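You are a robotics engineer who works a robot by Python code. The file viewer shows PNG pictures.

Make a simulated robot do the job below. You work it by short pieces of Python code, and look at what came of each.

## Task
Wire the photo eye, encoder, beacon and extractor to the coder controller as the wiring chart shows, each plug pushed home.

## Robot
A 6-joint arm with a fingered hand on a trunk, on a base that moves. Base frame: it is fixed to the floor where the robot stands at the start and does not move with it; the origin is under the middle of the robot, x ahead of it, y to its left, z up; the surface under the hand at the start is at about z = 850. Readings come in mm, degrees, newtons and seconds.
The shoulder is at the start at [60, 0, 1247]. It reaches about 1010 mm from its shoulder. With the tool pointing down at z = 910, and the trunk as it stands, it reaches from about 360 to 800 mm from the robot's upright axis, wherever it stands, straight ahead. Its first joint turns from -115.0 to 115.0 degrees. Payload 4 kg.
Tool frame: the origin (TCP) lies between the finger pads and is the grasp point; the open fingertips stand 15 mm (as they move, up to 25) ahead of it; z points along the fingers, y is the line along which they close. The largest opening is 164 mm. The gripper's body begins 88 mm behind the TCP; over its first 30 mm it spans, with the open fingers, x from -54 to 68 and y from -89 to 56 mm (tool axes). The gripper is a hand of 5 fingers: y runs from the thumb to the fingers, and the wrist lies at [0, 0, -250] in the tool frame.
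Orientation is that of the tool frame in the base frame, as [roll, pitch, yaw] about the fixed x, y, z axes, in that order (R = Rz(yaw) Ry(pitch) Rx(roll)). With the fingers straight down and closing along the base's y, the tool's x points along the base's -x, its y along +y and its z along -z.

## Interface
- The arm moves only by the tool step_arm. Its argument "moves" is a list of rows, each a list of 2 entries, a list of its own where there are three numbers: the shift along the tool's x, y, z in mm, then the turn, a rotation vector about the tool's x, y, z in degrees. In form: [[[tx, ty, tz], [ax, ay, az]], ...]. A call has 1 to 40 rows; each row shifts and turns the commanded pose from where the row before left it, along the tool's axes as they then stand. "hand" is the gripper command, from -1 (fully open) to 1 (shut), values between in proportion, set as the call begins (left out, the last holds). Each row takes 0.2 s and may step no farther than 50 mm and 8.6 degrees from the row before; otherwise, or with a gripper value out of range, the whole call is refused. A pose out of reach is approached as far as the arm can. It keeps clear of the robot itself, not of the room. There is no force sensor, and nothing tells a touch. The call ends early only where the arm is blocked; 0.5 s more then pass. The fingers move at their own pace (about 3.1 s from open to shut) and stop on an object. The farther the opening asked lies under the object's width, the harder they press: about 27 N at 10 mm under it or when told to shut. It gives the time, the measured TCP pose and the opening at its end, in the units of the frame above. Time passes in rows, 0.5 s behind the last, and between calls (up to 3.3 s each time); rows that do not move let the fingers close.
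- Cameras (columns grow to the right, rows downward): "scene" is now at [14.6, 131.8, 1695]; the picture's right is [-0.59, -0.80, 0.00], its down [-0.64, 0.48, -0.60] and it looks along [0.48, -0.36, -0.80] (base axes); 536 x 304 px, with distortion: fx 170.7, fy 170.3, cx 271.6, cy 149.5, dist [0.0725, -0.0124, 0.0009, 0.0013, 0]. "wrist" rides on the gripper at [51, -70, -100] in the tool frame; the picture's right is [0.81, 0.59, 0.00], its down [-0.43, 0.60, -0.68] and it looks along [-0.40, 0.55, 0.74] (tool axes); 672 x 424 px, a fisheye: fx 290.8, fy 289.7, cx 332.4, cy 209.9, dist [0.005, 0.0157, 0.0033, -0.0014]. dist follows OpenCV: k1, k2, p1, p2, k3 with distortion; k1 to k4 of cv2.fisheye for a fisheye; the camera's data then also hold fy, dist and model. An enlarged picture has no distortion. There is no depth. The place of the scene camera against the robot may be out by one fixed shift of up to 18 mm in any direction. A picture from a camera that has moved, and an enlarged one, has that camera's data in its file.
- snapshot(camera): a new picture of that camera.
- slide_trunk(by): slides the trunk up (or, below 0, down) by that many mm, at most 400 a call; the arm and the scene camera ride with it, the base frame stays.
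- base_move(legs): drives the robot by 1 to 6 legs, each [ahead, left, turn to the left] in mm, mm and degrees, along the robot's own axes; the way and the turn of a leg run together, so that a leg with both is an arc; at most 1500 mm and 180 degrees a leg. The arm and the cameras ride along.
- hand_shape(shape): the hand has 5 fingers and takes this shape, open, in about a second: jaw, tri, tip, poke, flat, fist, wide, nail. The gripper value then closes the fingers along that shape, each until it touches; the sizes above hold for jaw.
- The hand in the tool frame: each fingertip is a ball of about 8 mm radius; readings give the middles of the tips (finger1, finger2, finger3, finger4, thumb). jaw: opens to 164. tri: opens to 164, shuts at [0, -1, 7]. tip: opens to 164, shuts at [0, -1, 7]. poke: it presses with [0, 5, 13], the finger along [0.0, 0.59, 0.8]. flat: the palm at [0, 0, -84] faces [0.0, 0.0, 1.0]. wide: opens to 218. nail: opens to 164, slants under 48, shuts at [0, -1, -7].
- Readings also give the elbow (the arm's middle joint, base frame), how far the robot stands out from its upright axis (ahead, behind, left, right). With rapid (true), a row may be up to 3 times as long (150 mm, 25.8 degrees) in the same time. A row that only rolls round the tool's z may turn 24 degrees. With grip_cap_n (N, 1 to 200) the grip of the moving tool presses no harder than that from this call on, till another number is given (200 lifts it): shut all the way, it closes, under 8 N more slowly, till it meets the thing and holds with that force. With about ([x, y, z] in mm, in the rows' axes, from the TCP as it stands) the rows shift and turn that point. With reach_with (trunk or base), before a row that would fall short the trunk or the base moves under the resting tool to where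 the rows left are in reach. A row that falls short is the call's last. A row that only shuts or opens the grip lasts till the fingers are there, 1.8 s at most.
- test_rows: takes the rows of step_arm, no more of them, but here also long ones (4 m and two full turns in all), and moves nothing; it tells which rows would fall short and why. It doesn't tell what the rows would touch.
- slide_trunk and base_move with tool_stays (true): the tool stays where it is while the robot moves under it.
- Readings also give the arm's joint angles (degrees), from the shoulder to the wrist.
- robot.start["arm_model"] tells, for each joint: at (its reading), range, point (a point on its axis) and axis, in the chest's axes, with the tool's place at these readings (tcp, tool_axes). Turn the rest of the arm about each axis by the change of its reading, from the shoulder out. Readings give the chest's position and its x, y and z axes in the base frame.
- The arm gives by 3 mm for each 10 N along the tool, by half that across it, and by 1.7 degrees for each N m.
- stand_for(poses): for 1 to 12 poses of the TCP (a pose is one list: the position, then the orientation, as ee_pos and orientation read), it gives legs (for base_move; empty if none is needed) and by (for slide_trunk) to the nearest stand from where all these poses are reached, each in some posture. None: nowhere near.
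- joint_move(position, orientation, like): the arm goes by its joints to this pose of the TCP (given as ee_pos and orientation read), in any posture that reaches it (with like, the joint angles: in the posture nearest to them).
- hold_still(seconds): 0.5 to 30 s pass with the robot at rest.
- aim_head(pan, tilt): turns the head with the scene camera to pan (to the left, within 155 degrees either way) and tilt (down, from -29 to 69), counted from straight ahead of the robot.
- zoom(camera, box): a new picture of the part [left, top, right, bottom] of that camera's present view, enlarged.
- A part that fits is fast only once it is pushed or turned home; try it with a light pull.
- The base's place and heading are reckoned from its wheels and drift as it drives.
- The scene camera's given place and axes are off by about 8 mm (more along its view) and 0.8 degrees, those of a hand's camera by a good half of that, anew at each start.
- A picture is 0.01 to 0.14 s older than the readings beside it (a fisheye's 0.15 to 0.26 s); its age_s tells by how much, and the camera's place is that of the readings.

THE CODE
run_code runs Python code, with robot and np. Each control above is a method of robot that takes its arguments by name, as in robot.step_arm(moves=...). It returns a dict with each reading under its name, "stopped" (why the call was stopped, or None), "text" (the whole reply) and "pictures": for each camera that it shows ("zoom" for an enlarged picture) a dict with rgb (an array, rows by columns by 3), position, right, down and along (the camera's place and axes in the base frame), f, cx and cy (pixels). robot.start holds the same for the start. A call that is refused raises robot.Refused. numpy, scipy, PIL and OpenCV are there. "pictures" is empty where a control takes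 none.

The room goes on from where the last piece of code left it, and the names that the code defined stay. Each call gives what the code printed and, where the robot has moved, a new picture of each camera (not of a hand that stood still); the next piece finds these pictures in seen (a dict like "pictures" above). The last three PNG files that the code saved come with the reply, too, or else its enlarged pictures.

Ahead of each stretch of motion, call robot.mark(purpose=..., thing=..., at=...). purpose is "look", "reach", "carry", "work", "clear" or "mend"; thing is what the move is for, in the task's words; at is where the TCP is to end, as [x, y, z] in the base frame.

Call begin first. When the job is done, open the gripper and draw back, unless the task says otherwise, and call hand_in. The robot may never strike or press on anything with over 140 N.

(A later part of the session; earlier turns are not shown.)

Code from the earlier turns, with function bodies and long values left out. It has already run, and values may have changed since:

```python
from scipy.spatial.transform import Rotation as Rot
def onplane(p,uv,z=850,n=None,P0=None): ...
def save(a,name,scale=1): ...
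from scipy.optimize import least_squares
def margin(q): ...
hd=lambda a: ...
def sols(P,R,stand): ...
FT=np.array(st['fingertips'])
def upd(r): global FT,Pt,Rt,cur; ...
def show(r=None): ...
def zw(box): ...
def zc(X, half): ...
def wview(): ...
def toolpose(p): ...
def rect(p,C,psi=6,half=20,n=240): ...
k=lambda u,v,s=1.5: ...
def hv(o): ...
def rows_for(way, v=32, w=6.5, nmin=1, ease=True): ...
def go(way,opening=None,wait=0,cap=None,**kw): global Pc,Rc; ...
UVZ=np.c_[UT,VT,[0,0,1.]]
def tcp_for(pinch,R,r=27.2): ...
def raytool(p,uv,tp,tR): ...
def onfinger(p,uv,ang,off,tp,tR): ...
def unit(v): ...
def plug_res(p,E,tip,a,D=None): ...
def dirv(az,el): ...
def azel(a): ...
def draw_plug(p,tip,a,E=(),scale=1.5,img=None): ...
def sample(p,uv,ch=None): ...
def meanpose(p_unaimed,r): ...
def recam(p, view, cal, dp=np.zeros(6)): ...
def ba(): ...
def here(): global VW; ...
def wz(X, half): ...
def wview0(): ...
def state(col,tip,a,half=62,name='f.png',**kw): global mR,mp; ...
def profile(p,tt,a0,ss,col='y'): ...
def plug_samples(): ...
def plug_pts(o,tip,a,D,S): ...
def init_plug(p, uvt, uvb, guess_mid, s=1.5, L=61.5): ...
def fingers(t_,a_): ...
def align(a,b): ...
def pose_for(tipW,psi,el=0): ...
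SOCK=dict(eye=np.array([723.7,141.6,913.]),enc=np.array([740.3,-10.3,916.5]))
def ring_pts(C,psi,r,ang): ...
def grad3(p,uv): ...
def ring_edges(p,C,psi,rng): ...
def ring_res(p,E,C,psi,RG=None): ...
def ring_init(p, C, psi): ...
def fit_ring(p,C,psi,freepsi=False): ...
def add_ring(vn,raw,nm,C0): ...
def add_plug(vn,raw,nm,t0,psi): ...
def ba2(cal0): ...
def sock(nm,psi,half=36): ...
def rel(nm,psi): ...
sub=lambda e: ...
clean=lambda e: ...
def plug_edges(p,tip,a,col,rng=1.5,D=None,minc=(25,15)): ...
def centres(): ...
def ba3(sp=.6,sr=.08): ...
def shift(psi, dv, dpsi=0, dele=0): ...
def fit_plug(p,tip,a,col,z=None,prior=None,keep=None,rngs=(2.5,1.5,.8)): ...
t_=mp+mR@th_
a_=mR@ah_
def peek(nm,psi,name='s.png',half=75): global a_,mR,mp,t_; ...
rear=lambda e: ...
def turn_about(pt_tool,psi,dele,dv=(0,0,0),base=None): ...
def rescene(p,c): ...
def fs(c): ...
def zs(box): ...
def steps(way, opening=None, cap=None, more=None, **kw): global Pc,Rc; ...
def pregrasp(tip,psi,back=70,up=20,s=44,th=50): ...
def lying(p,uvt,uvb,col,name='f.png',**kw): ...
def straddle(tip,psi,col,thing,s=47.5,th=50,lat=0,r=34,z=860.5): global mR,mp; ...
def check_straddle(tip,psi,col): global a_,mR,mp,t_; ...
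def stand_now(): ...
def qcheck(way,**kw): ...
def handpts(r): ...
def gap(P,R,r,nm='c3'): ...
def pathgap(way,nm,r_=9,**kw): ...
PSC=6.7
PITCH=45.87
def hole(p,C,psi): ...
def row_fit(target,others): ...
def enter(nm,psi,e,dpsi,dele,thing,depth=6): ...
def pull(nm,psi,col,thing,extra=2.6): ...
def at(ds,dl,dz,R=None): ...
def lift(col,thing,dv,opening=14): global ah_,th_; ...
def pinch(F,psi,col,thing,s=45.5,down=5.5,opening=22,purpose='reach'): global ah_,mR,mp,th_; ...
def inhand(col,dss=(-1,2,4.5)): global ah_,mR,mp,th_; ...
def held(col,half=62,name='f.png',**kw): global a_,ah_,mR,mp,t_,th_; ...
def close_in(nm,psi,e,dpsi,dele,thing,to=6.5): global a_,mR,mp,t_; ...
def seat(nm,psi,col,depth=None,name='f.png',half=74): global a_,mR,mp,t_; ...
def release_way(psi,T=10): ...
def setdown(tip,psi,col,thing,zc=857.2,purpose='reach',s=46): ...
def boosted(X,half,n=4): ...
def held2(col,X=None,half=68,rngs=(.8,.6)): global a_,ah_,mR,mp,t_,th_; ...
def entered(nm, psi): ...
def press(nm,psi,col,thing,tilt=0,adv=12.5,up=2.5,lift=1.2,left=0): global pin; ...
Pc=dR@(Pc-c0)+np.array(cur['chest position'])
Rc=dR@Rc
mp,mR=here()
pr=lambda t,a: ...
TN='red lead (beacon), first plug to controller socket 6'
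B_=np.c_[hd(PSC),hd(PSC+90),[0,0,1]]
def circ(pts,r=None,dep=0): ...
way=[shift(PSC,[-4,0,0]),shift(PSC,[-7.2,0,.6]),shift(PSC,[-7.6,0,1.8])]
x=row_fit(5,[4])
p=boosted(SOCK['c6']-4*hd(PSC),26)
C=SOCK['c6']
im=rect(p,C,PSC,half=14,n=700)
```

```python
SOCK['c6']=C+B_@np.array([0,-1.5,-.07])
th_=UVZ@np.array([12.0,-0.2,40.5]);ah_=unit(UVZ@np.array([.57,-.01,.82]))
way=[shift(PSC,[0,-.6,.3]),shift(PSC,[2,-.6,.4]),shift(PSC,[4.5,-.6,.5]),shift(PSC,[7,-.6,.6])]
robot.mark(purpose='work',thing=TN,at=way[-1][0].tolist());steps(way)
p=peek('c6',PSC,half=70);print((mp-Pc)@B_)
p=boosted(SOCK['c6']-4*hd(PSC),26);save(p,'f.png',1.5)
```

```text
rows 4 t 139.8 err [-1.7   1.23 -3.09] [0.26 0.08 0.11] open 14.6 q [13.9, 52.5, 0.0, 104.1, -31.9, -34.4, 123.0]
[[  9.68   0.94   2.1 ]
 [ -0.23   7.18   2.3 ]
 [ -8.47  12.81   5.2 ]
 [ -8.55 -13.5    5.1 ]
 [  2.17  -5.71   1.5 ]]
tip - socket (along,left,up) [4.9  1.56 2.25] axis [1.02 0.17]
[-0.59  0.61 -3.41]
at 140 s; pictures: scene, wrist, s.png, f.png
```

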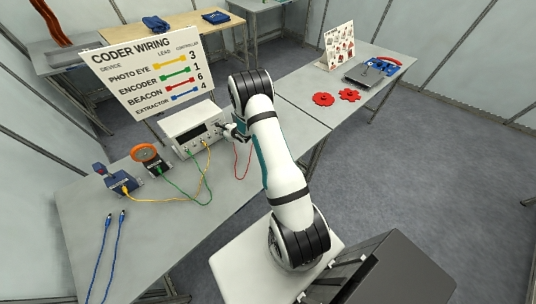

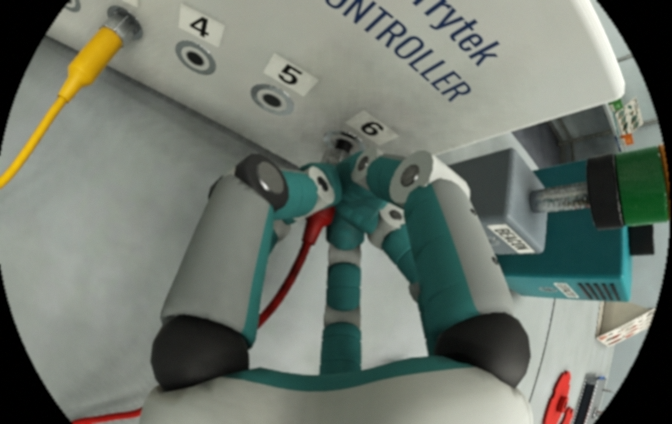

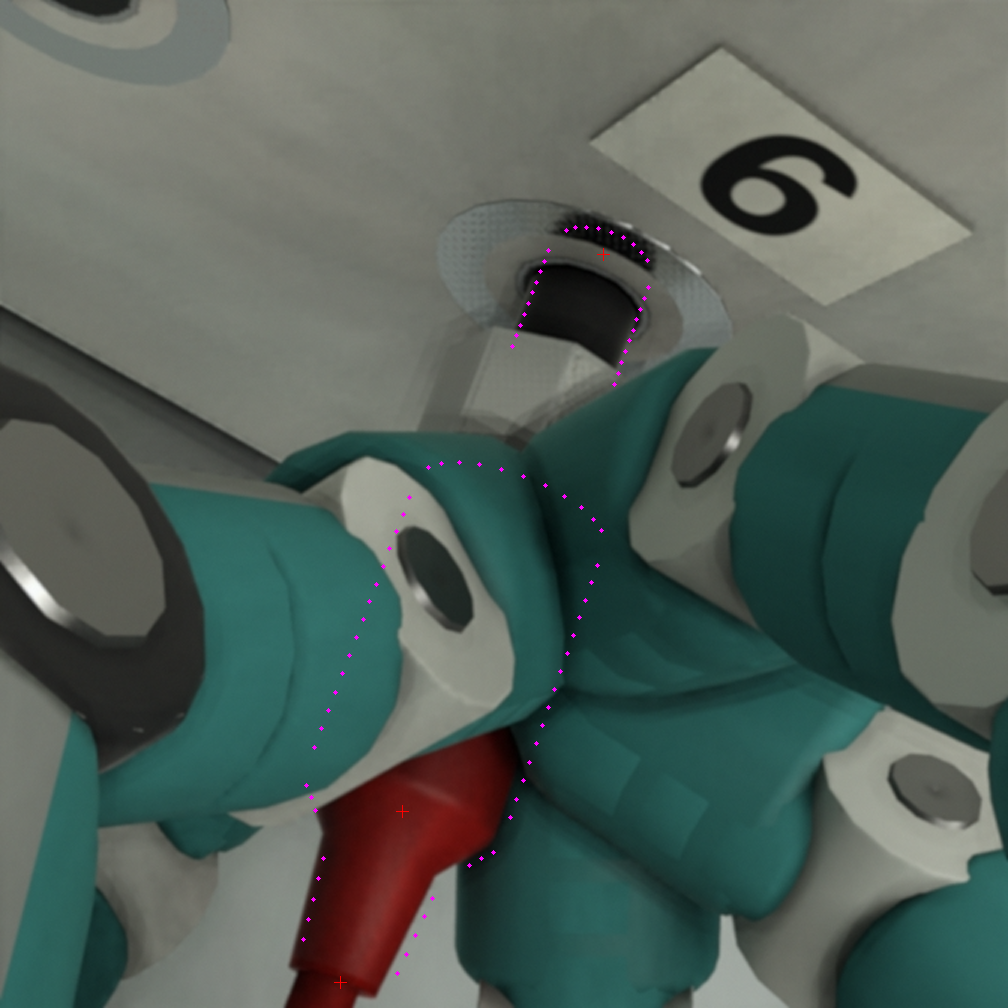

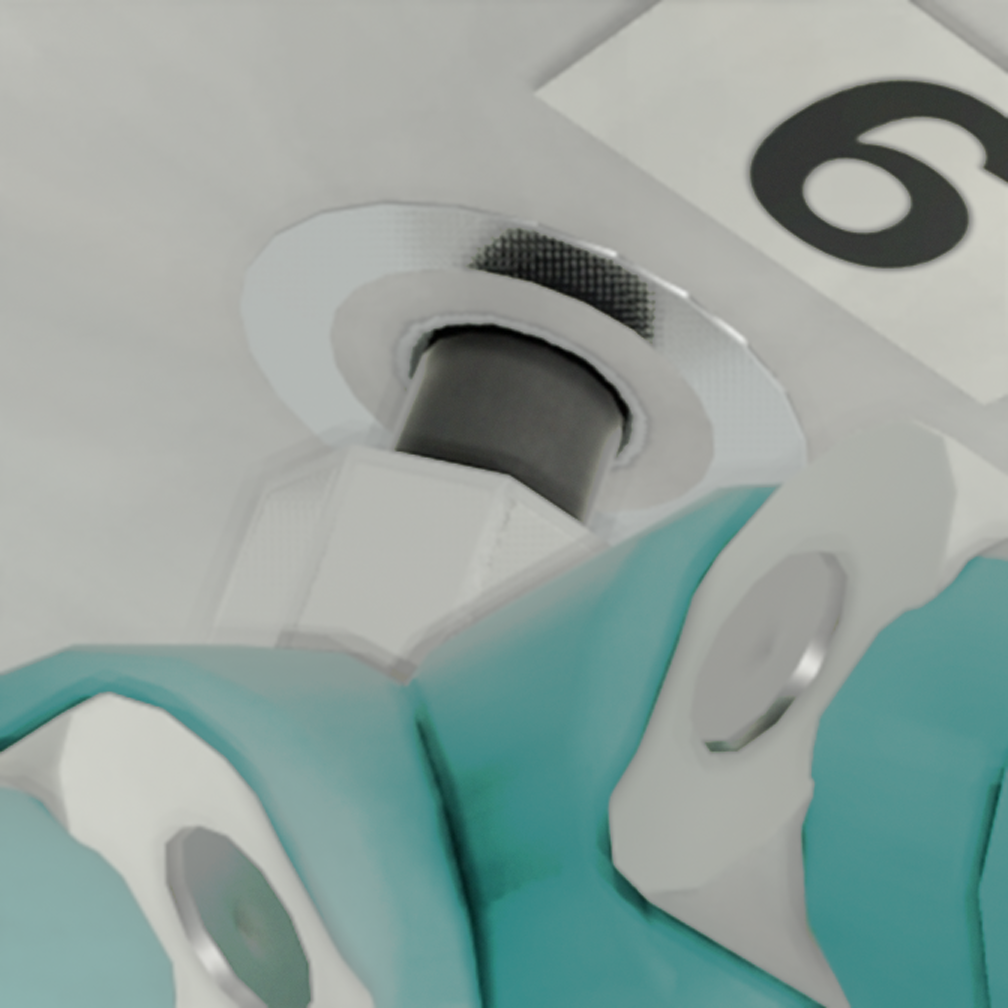

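```python
x=row_fit(5,[4]);SOCK['c6']=x+PITCH*hd(PSC-90);print(SOCK['c6'])
H,e=press('c6',PSC,'r',TN,up=2.0,lift=.6,adv=13)
p=boosted(SOCK['c6']-4*hd(PSC),26);save(p,'s.png',1.5);print((mp-Pc)@B_)
```

```text
hole 5 4.95 hole 4 4.95
row fit [ 780.05 -349.72  918.04] 0.01
[ 785.4  -395.27  918.04]
rows 6 t 141.3 err [-4.41  1.31 -1.99] [-0.2   0.27  0.09] open 14.7 q [13.4, 52.7, 0.0, 102.4, -32.2, -32.7, 123.6]
21 0.11 tip - socket (along,left,up) [ 8.55  0.44 -0.32] axis [-0.29  1.39]
rigid depth 13.2 lag 4.5
[[-28.25  -1.81  24.77]
 [-35.09  -4.21  18.47]
 [-35.87 -11.87   9.68]
 [-34.97  11.94  10.6 ]
 [-33.52   4.59  19.04]]
[-4.46  1.32 -2.52]
at 144 s; pictures: scene, wrist, f.png, s.png
```

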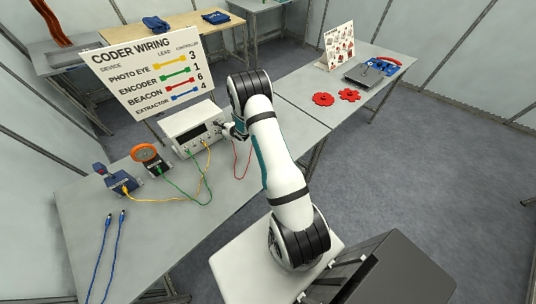

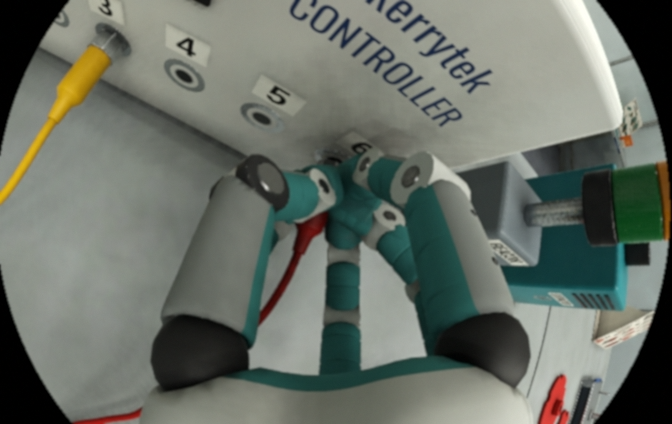

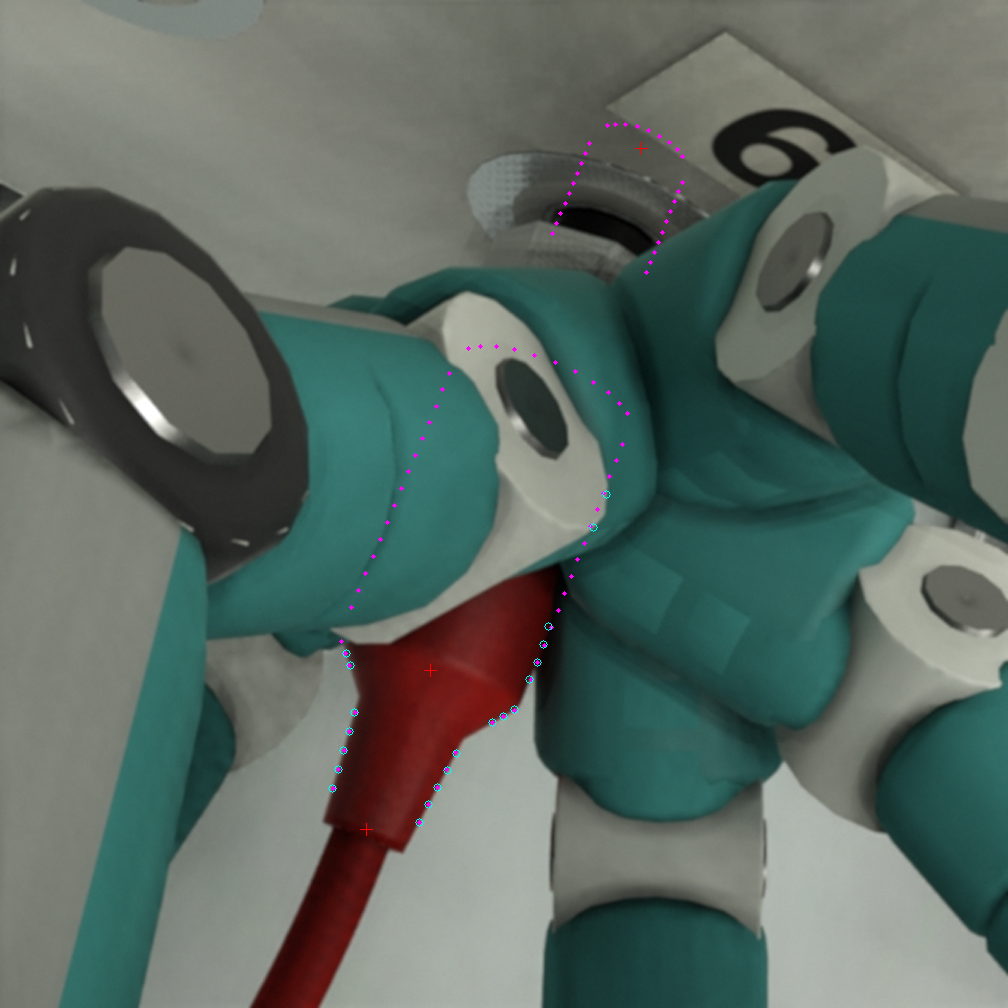

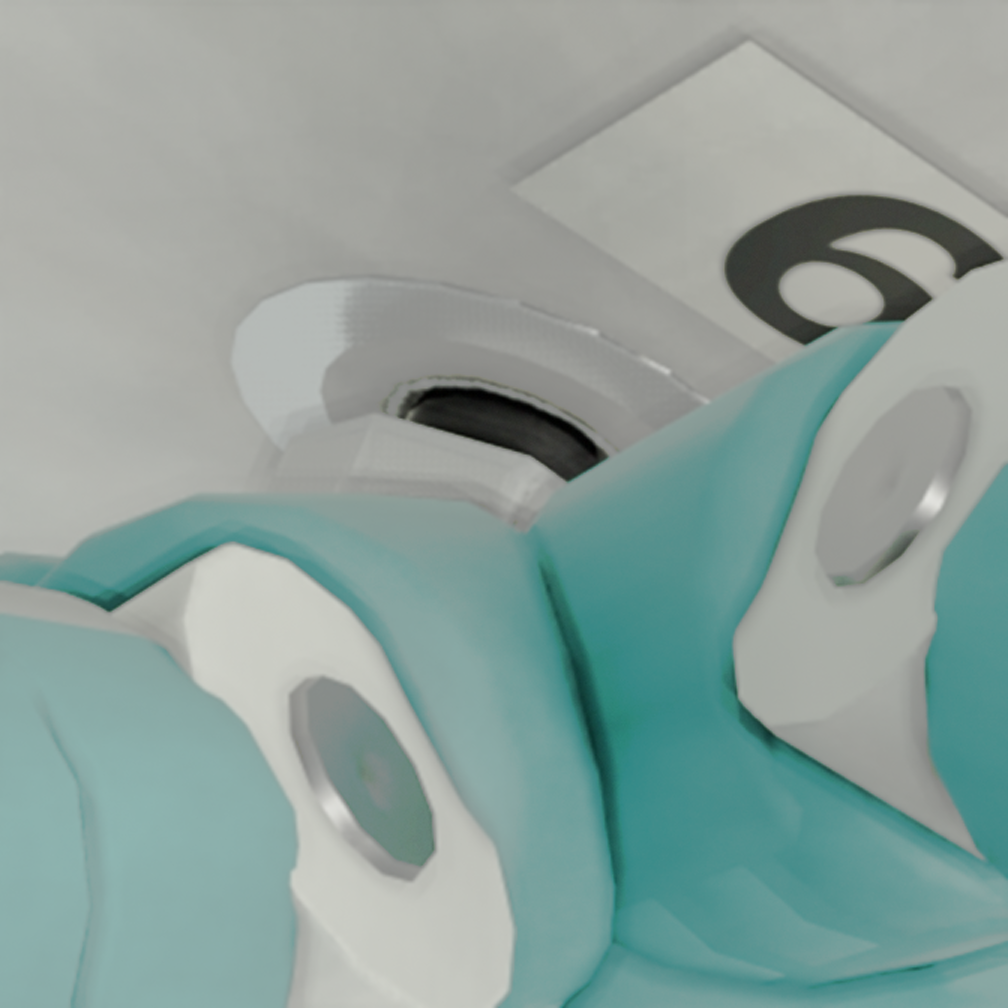

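```python
print(FT@UVZ)
SOCK['c6']=np.array([784.8,-395.2,917.7]);C=SOCK['c6'];FREE=B_@np.array([0,.3,-2.7])
ct=np.array([0,0,7.])
Pg=C+(7.8-41)*hd(PSC)-Rc@ct-FREE;d=(Pg-Pc)@B_;print(d,gap(Pg+FREE,Rc,32,'c6'))
way=[(Pc+B_@np.array(a),Rc) for a in [(-.5,0,3),(-3,0,6),(-9,d[1]*.3,6),(d[0]+3,d[1]*.7,2),(d[0],d[1],d[2]*.35),(d[0],d[1],d[2]*.75),d]]
robot.mark(purpose='mend',thing='red lead (beacon), grip the plug in socket 6 anew',at=Pg.tolist())
steps(way,opening=48);print(FT@UVZ)
H,e=seat('c6',PSC,'r')
p=boosted(SOCK['c6']-4*hd(PSC),26);save(p,'s.png',1.5);print((mp-Pc)@B_)
```

```text
[[  8.8    1.7    1.9 ]
 [ -0.35   3.99   0.1 ]
 [ -7.98  11.6    4.6 ]
 [ -6.45 -12.19   5.  ]
 [  1.13  -4.78   1.1 ]]
[-17.1    0.73 -13.82] (np.float64(5.6), 0)
rows 7 t 145.4 err [ 0.76  2.08 -2.07] [-0.16  0.04 -0.06] open 47.7 q [13.8, 53.6, 0.0, 104.2, -30.4, -35.6, 121.2]
[[ 31.5    0.14   5.5 ]
 [  9.91  30.66   5.4 ]
 [-24.91  17.77   6.3 ]
 [-26.14 -18.9    7.6 ]
 [  9.35 -30.4    7.5 ]]
46 0.09 tip - socket (along,left,up) [10.01 -0.2  -2.51] axis [-0.58  2.13]
rigid depth 2.2 lag -1.0
[[-24.5    1.36  30.71]
 [-36.96 -29.43  13.56]
 [-57.25 -16.97 -14.95]
 [-57.56  19.7  -16.82]
 [-36.64  31.64  11.66]]
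[ 0.98  1.67 -2.22]
at 145 s; pictures: scene, wrist, f.png, s.png
```

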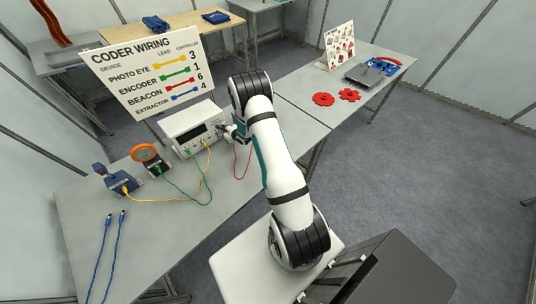

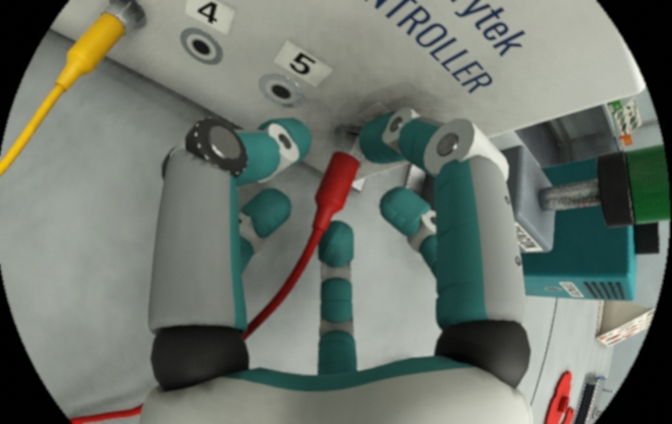

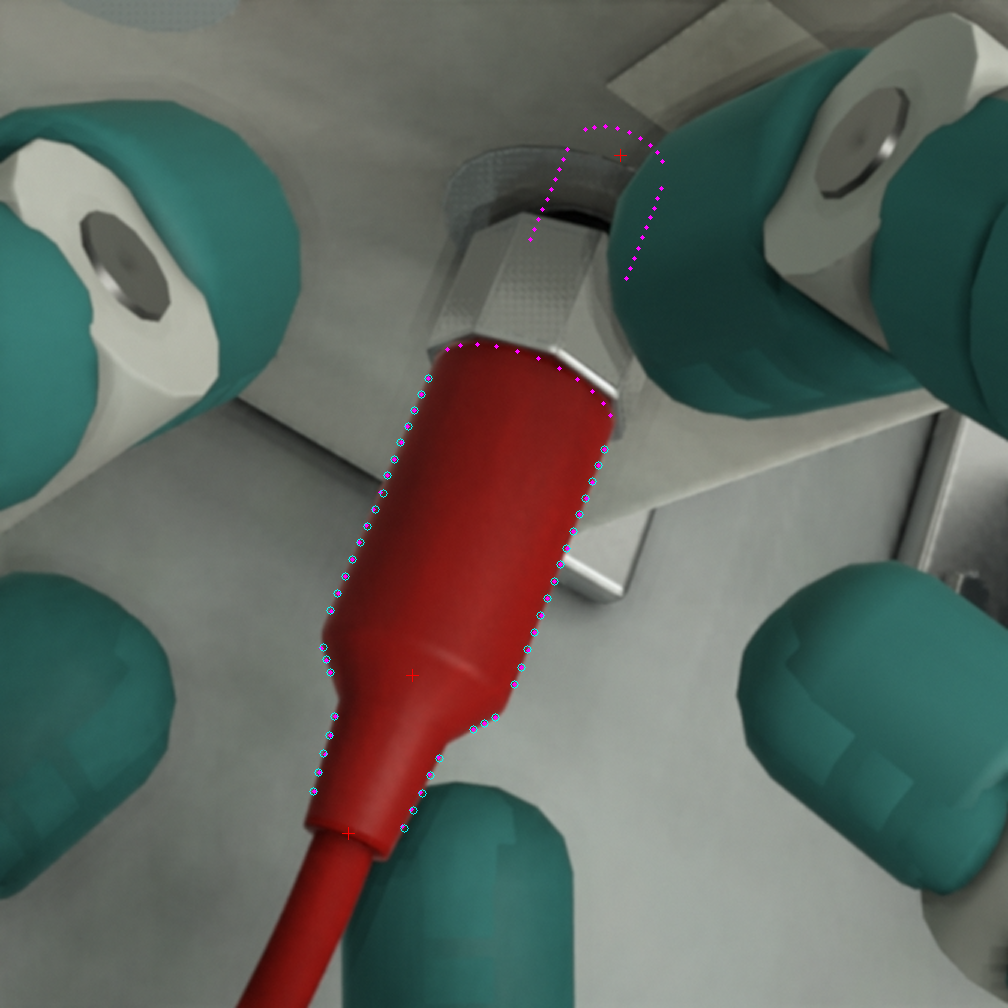

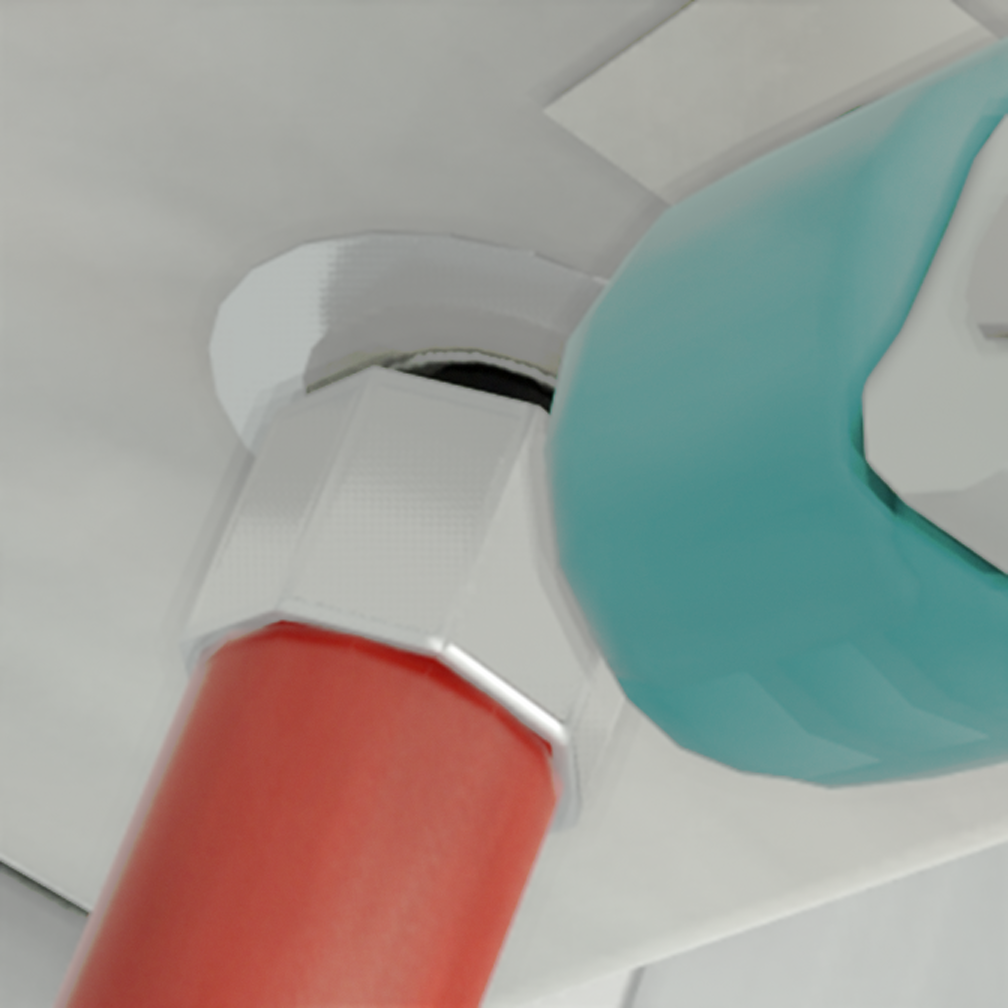

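```python
P2=Pc+B_@np.array([0,-.6,-1.5])
robot.mark(purpose='mend',thing='red lead (beacon), grip the plug in socket 6 anew',at=P2.tolist())
go([(P2,Rc)],opening=4,wait=4);print(FT@UVZ)
mp,mR=here();print((mp-Pc)@B_);print(((FT@mR.T+mp)-C)@B_)
p=wz(C-26*hd(PSC),70);save(p,'f.png',1.5)
p=boosted(SOCK['c6']-4*hd(PSC),26);save(p,'s.png',1.5)
```

```text
rows 5 t 146.9 err [ 0.29  1.28 -2.27] [-0.2  -0.06 -0.06] open 16.9 q [13.9, 53.9, 0.0, 104.1, -30.5, -35.8, 121.1]
[[ 20.88   0.79   6.5 ]
 [  5.83  17.98   6.7 ]
 [-12.2    8.76   7.2 ]
 [-12.97  -8.31   8.2 ]
 [  4.3  -16.16   6.9 ]]
[-0.04  0.33 -2.33]
[[-21.82  -1.24  16.37]
 [-30.07 -18.53   3.91]
 [-39.92  -9.42 -11.27]
 [-39.63   7.65 -12.52]
 [-30.98  15.6    2.42]]
at 147 s; pictures: scene, wrist, f.png, s.png
```

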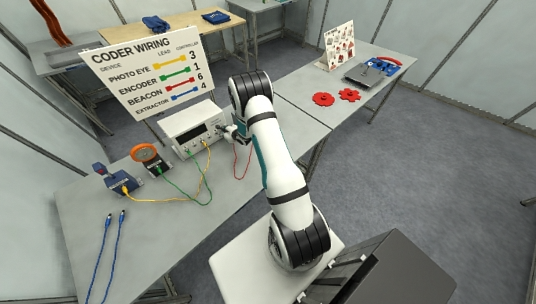

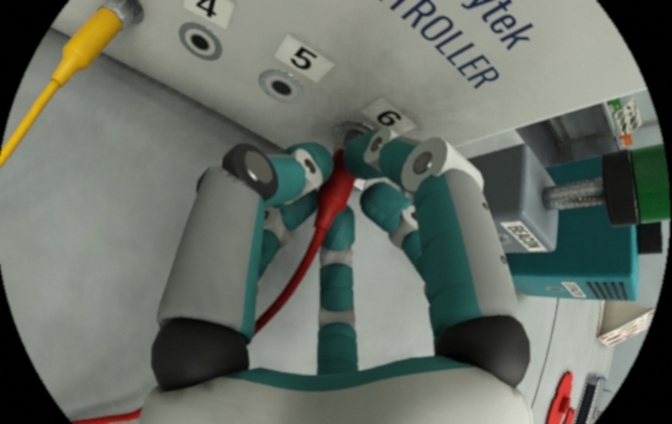

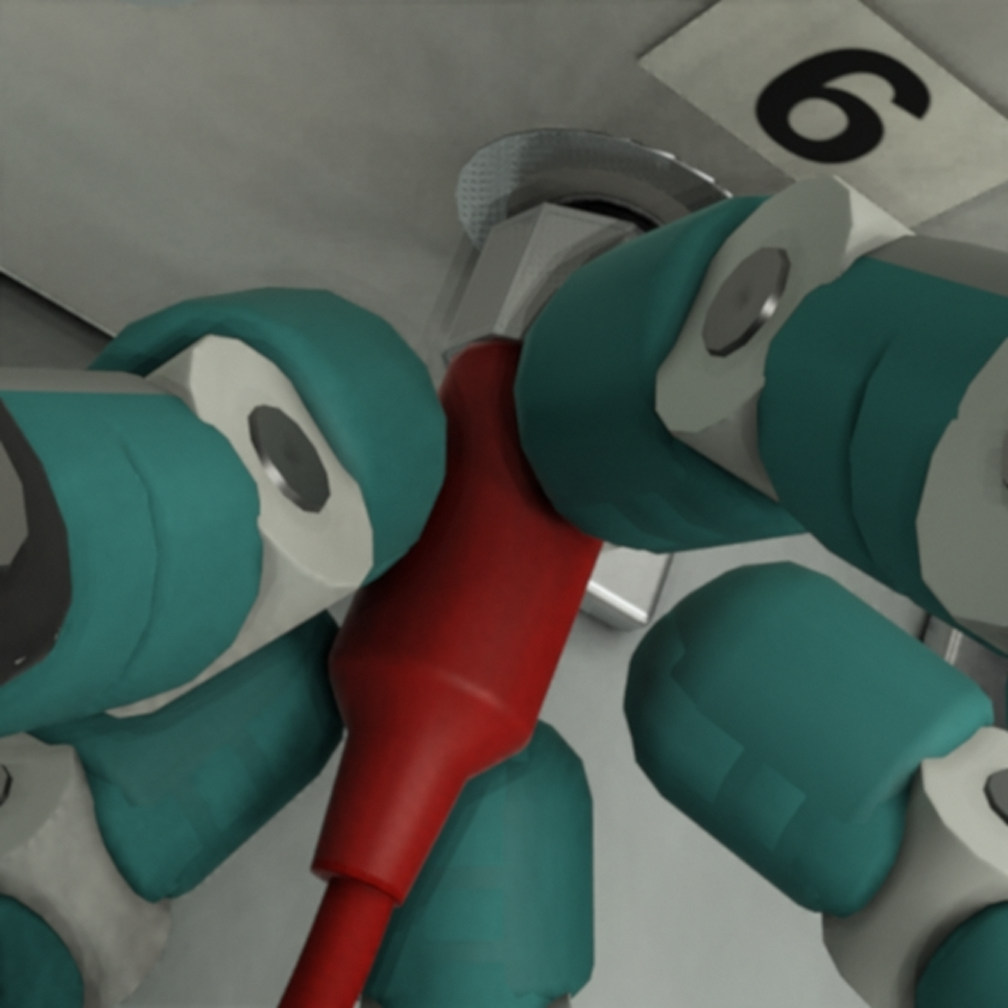

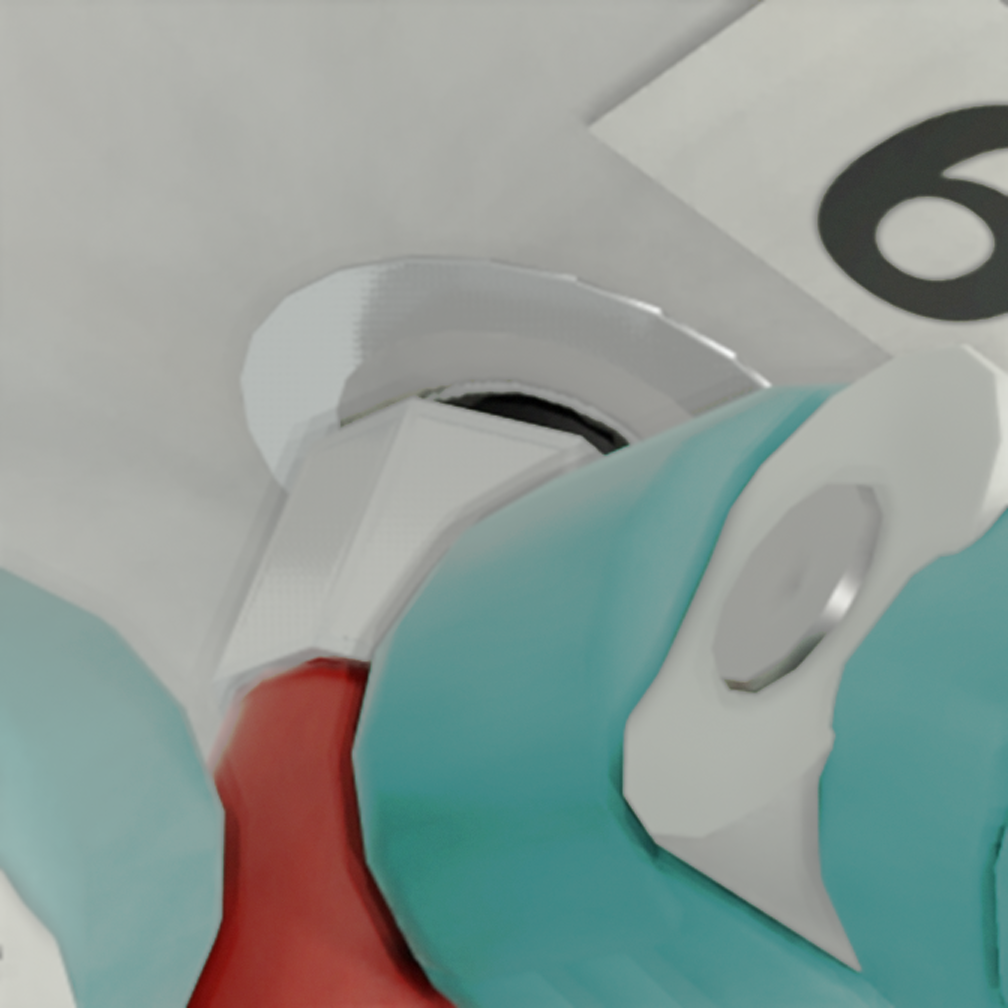

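```python
P0=Pc.copy();mp0=mp.copy()
way=[(P0+B_@np.array([11.5*b,-.3*b,.6*b]),Rc) for b in(.15,.38,.62,.85,1,1)]
robot.mark(purpose='work',thing=TN,at=way[-1][0].tolist());steps(way);print(FT@UVZ)
mp,mR=here();print('moved',(mp-mp0)@B_,'lag',(Pc-mp)@B_);print(((FT@mR.T+mp)-C)@B_)
H,e=seat('c6',PSC,'r')
p=boosted(SOCK['c6']-4*hd(PSC),26);save(p,'s.png',1.5)
```

```text
rows 6 t 148.2 err [-6.77  0.63  0.13] [-0.07 -0.54  0.04] open 17.4 q [13.8, 54.3, 0.0, 103.0, -30.7, -35.5, 121.6]
[[ 19.07   0.2    4.8 ]
 [  2.3   11.37   4.6 ]
 [ -8.36   6.32   4.7 ]
 [-11.13  -7.51   4.9 ]
 [  3.82 -13.37   5.4 ]]
moved [4.29 0.19 2.52] lag [ 7.24 -0.82  0.41]
[[-20.05  -0.45  18.46]
 [-29.53 -11.74   4.73]
 [-35.46  -6.78  -4.18]
 [-36.94   7.03  -6.64]
 [-28.2   13.01   5.44]]
27 0.07 tip - socket (along,left,up) [8.92 0.34 0.87] axis [-0.48 -5.11]
rigid depth 5.6 lag 7.2
[[-30.41  -1.03  14.94]
 [-38.54 -12.4    0.43]
 [-43.69  -7.49  -8.98]
 [-45.07   6.31 -11.56]
 [-37.48  12.37   1.24]]
at 148 s; pictures: scene, wrist, f.png, s.png
```

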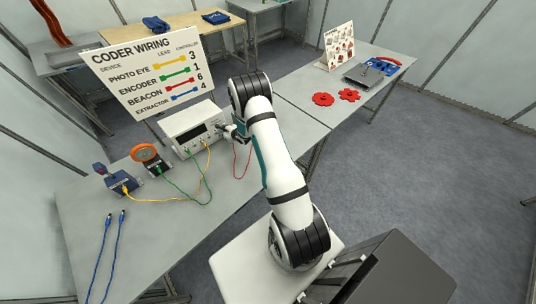

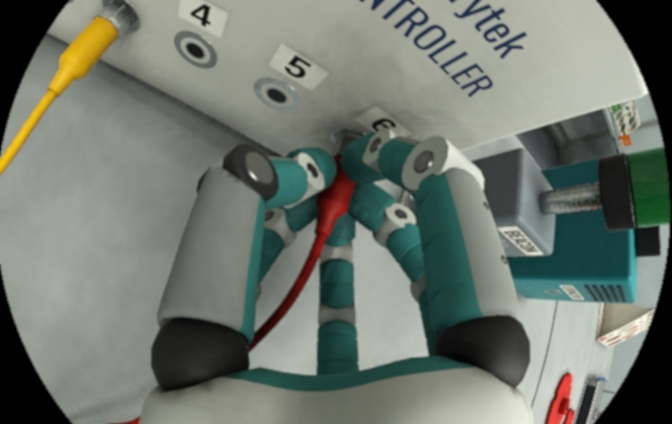

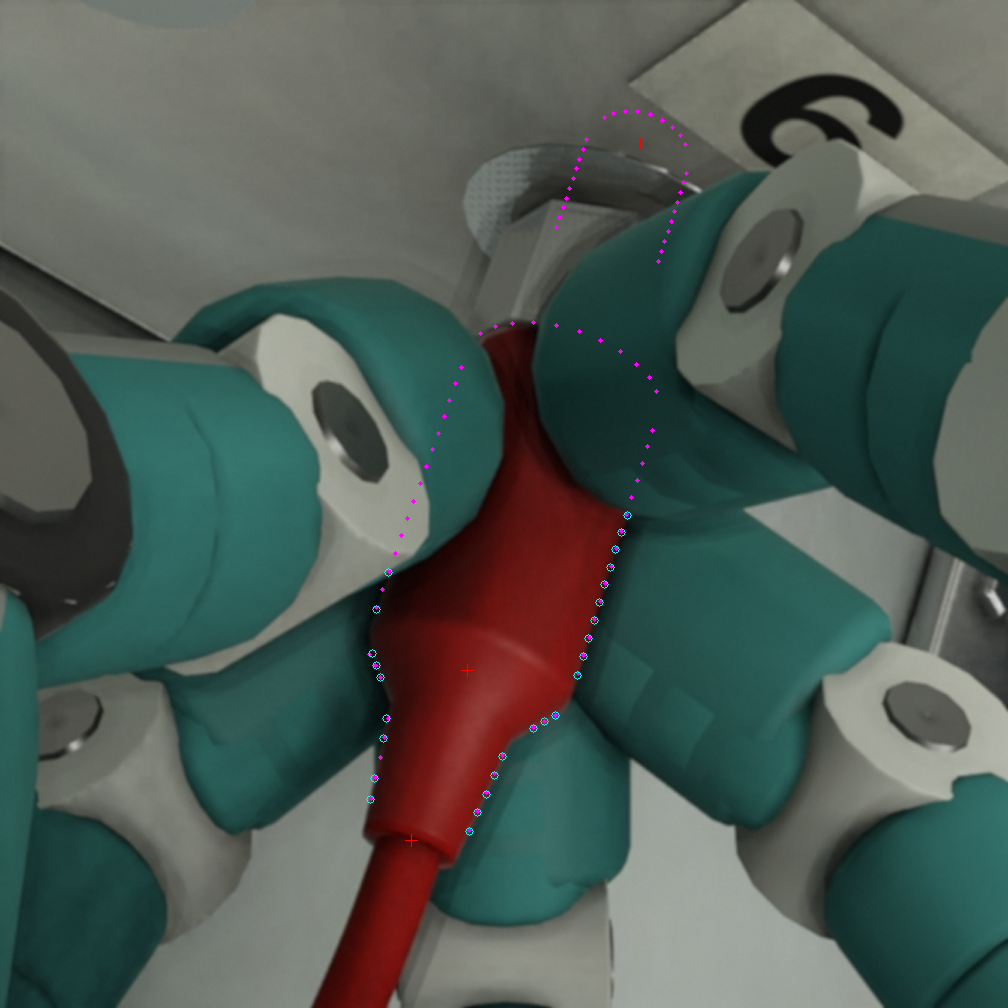

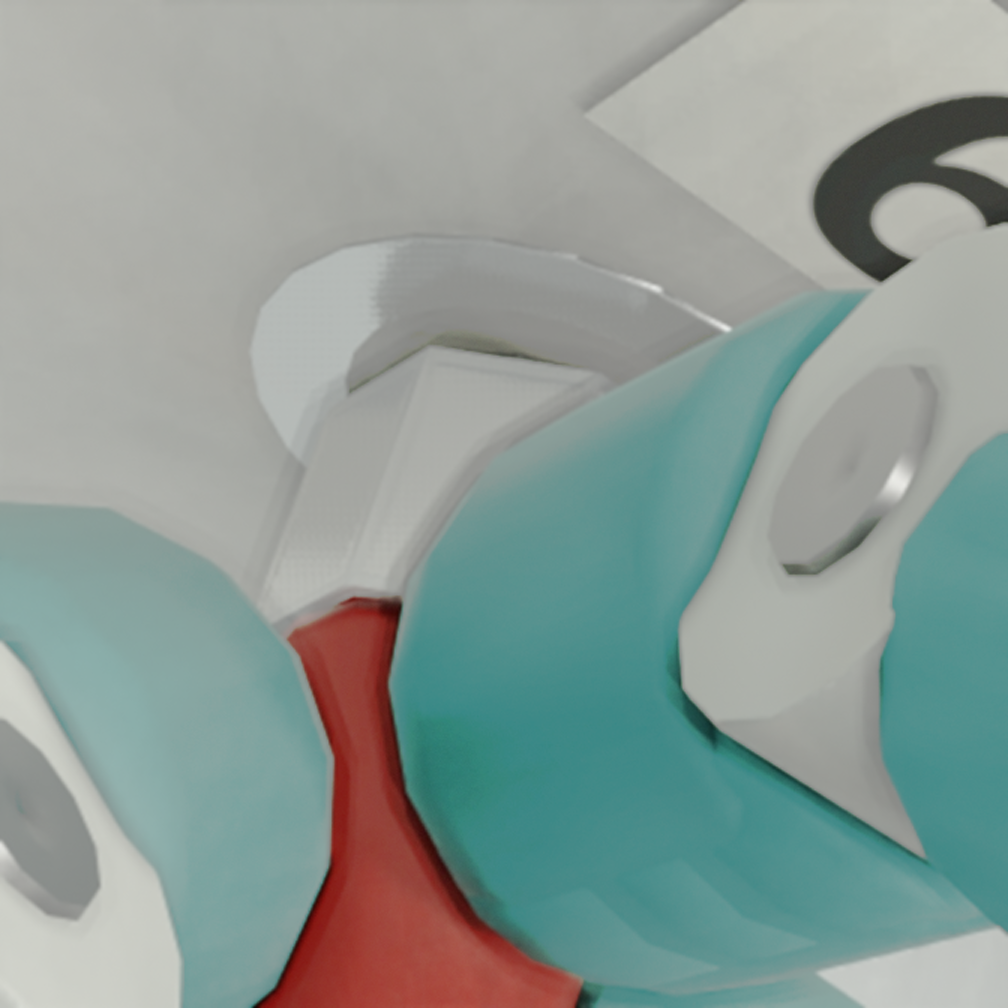

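```python
P1=Pc.copy()
way=[(P1+B_@np.array([1.5*b,0,-4.0*b]),Rc) for b in(.35,.7,1,1)]
robot.mark(purpose='work',thing=TN,at=way[-1][0].tolist());steps(way);print(FT@UVZ)
mp,mR=here();print('moved',(mp-mp0)@B_,'lag',(Pc-mp)@B_);print(((FT@mR.T+mp)-C)@B_)
H,e=seat('c6',PSC,'r')
p=boosted(SOCK['c6']-4*hd(PSC),26);save(p,'s.png',1.5)
```

```text
rows 4 t 149.1 err [-7.96  0.66  3.73] [-0.04 -1.1   0.05] open 17.7 q [13.7, 54.7, 0.0, 102.8, -30.4, -36.0, 121.3]
[[ 19.07   0.2    4.8 ]
 [  2.3   11.37   4.6 ]
 [ -8.36   6.32   4.7 ]
 [-11.13  -7.51   4.9 ]
 [  3.82 -13.37   5.4 ]]
moved [4.46 0.71 2.11] lag [ 8.58 -1.34 -3.18]
[[-20.     0.05  18.19]
 [-29.36 -11.23   4.37]
 [-35.2   -6.26  -4.59]
 [-36.66   7.56  -7.05]
 [-28.02  13.53   5.11]]
28 0.07 tip - socket (along,left,up) [8.97 0.75 0.64] axis [-0.66 -4.85]
rigid depth 5.8 lag 8.6
[[-30.35  -1.03  15.04]
 [-38.37 -12.42   0.48]
 [-43.49  -7.52  -8.94]
 [-44.89   6.28 -11.53]
 [-37.39  12.35   1.31]]
at 149 s; pictures: scene, wrist, f.png, s.png
```

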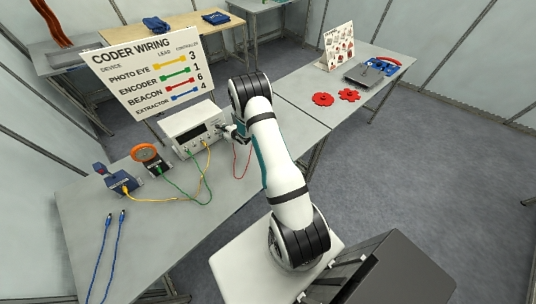

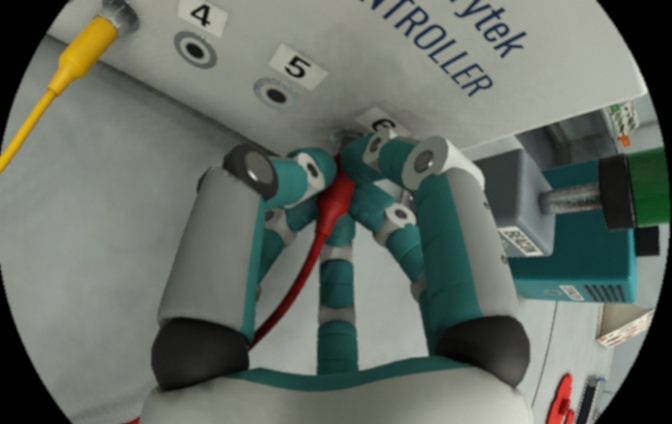

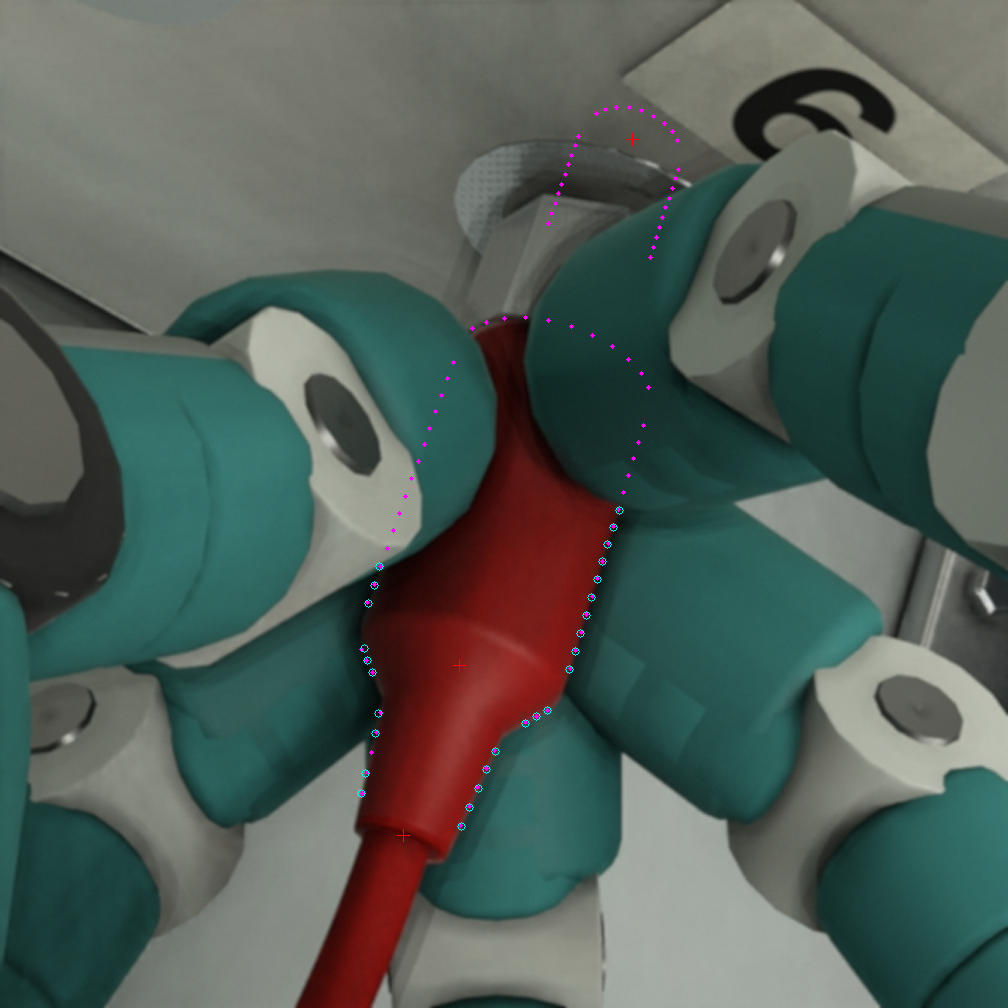

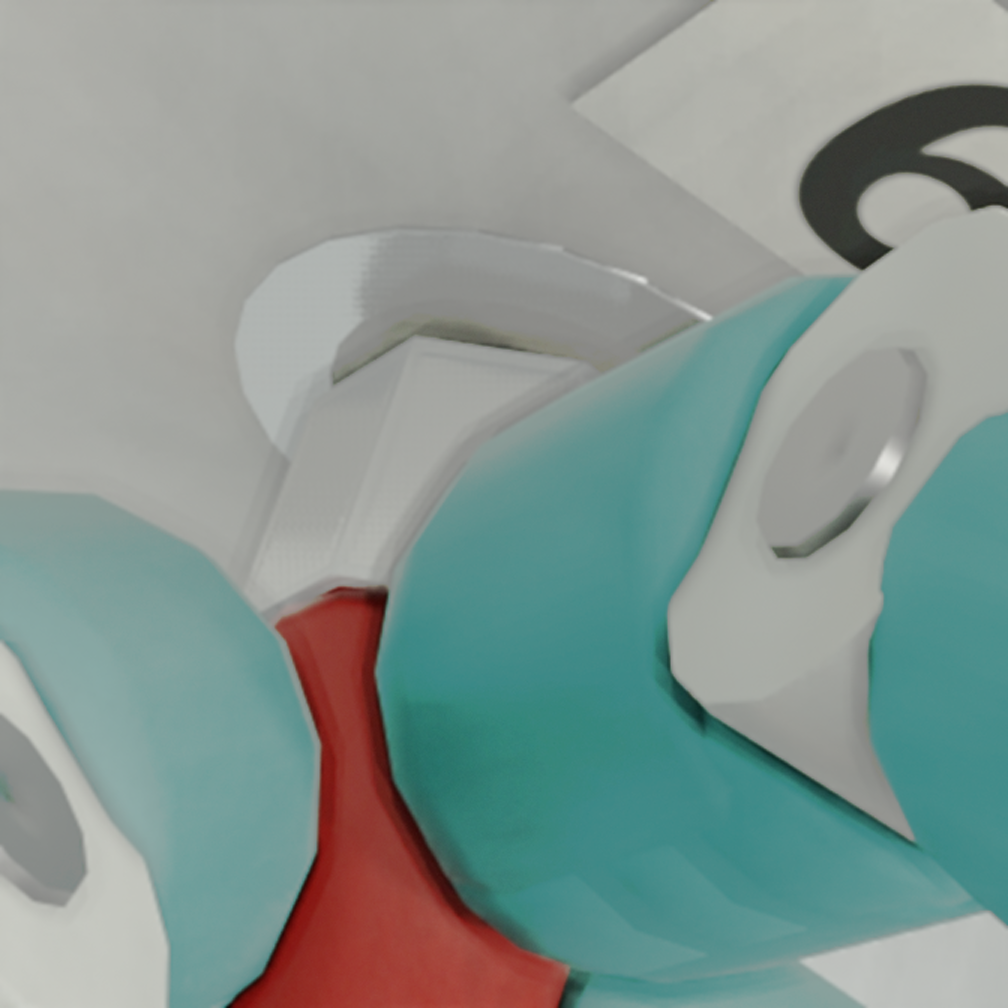

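```python
th_,ah_=mR.T@(t_-mp),mR.T@a_;print(th_@UVZ,ah_@UVZ)
Rd=align(a_,hd(PSC))@mR;print(np.degrees(Rot.from_matrix(Rd@Rc.T).as_rotvec()))
tipw=t_-a_*4+hd(PSC)*4
def cmd(lag,dz=0,R=None):
    R=Rd if R is None else R
    return tipw+lag*hd(PSC)-R@th_-FREE+[0,0,dz-.25*lag],R
Rh=Rot.from_matrix([Rc,Rd]).mean().as_matrix()
way=[cmd(5,-2,Rh),cmd(3.5),cmd(5.5),cmd(8),cmd(9.5),cmd(9.5)]
print([((w[0]-Pc)@B_).round(1).tolist() for w in way])
robot.mark(purpose='work',thing=TN,at=way[-1][0].tolist());steps(way);print(FT@UVZ)
mp,mR=here();print('moved',(mp-mp0)@B_,'lag',(Pc-mp)@B_);print(((FT@mR.T+mp)-C)@B_)
H,e=seat('c6',PSC,'r')
p=boosted(SOCK['c6']-4*hd(PSC),26);save(p,'s.png',1.5)
```

```text
[20.46 -0.36 38.65] [0.48 0.02 0.88]
[ 0.5  -5.83  0.7 ]
[[-3.7, 0.9, 1.5], [-5.3, 0.6, 1.6], [-3.3, 0.6, 1.1], [-0.8, 0.6, 0.5], [0.7, 0.6, 0.1], [0.7, 0.6, 0.1]]
rows 6 t 150.5 err [-6.12  0.19 -0.02] [-0.11 -0.53  0.23] open 17.8 q [14.5, 57.2, 0.0, 102.8, -29.1, -43.7, 118.4]
[[ 19.07   0.2    4.8 ]
 [  2.3   11.37   4.6 ]
 [ -9.18   6.58   4.8 ]
 [-10.14  -6.66   5.3 ]
 [  3.82 -13.37   5.4 ]]
moved [ 7.64  0.1  -0.86] lag [ 6.14 -0.14 -0.06]
[[-18.12  -0.29  16.51]
 [-25.97 -11.76   1.93]
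 [-31.33  -7.18  -8.33]
 [-31.64   6.05  -9.52]
 [-25.1   13.02   2.67]]
24 0.07 tip - socket (along,left,up) [12.07  1.17  0.64] axis [ 0.04 -2.92]
rigid depth 12.3 lag 6.1
[[-30.96  -1.43  14.31]
 [-38.07 -12.9   -0.66]
 [-42.9   -8.32 -11.17]
 [-43.14   4.91 -12.37]
 [-37.23  11.88   0.13]]
at 151 s; pictures: scene, wrist, f.png, s.png
```

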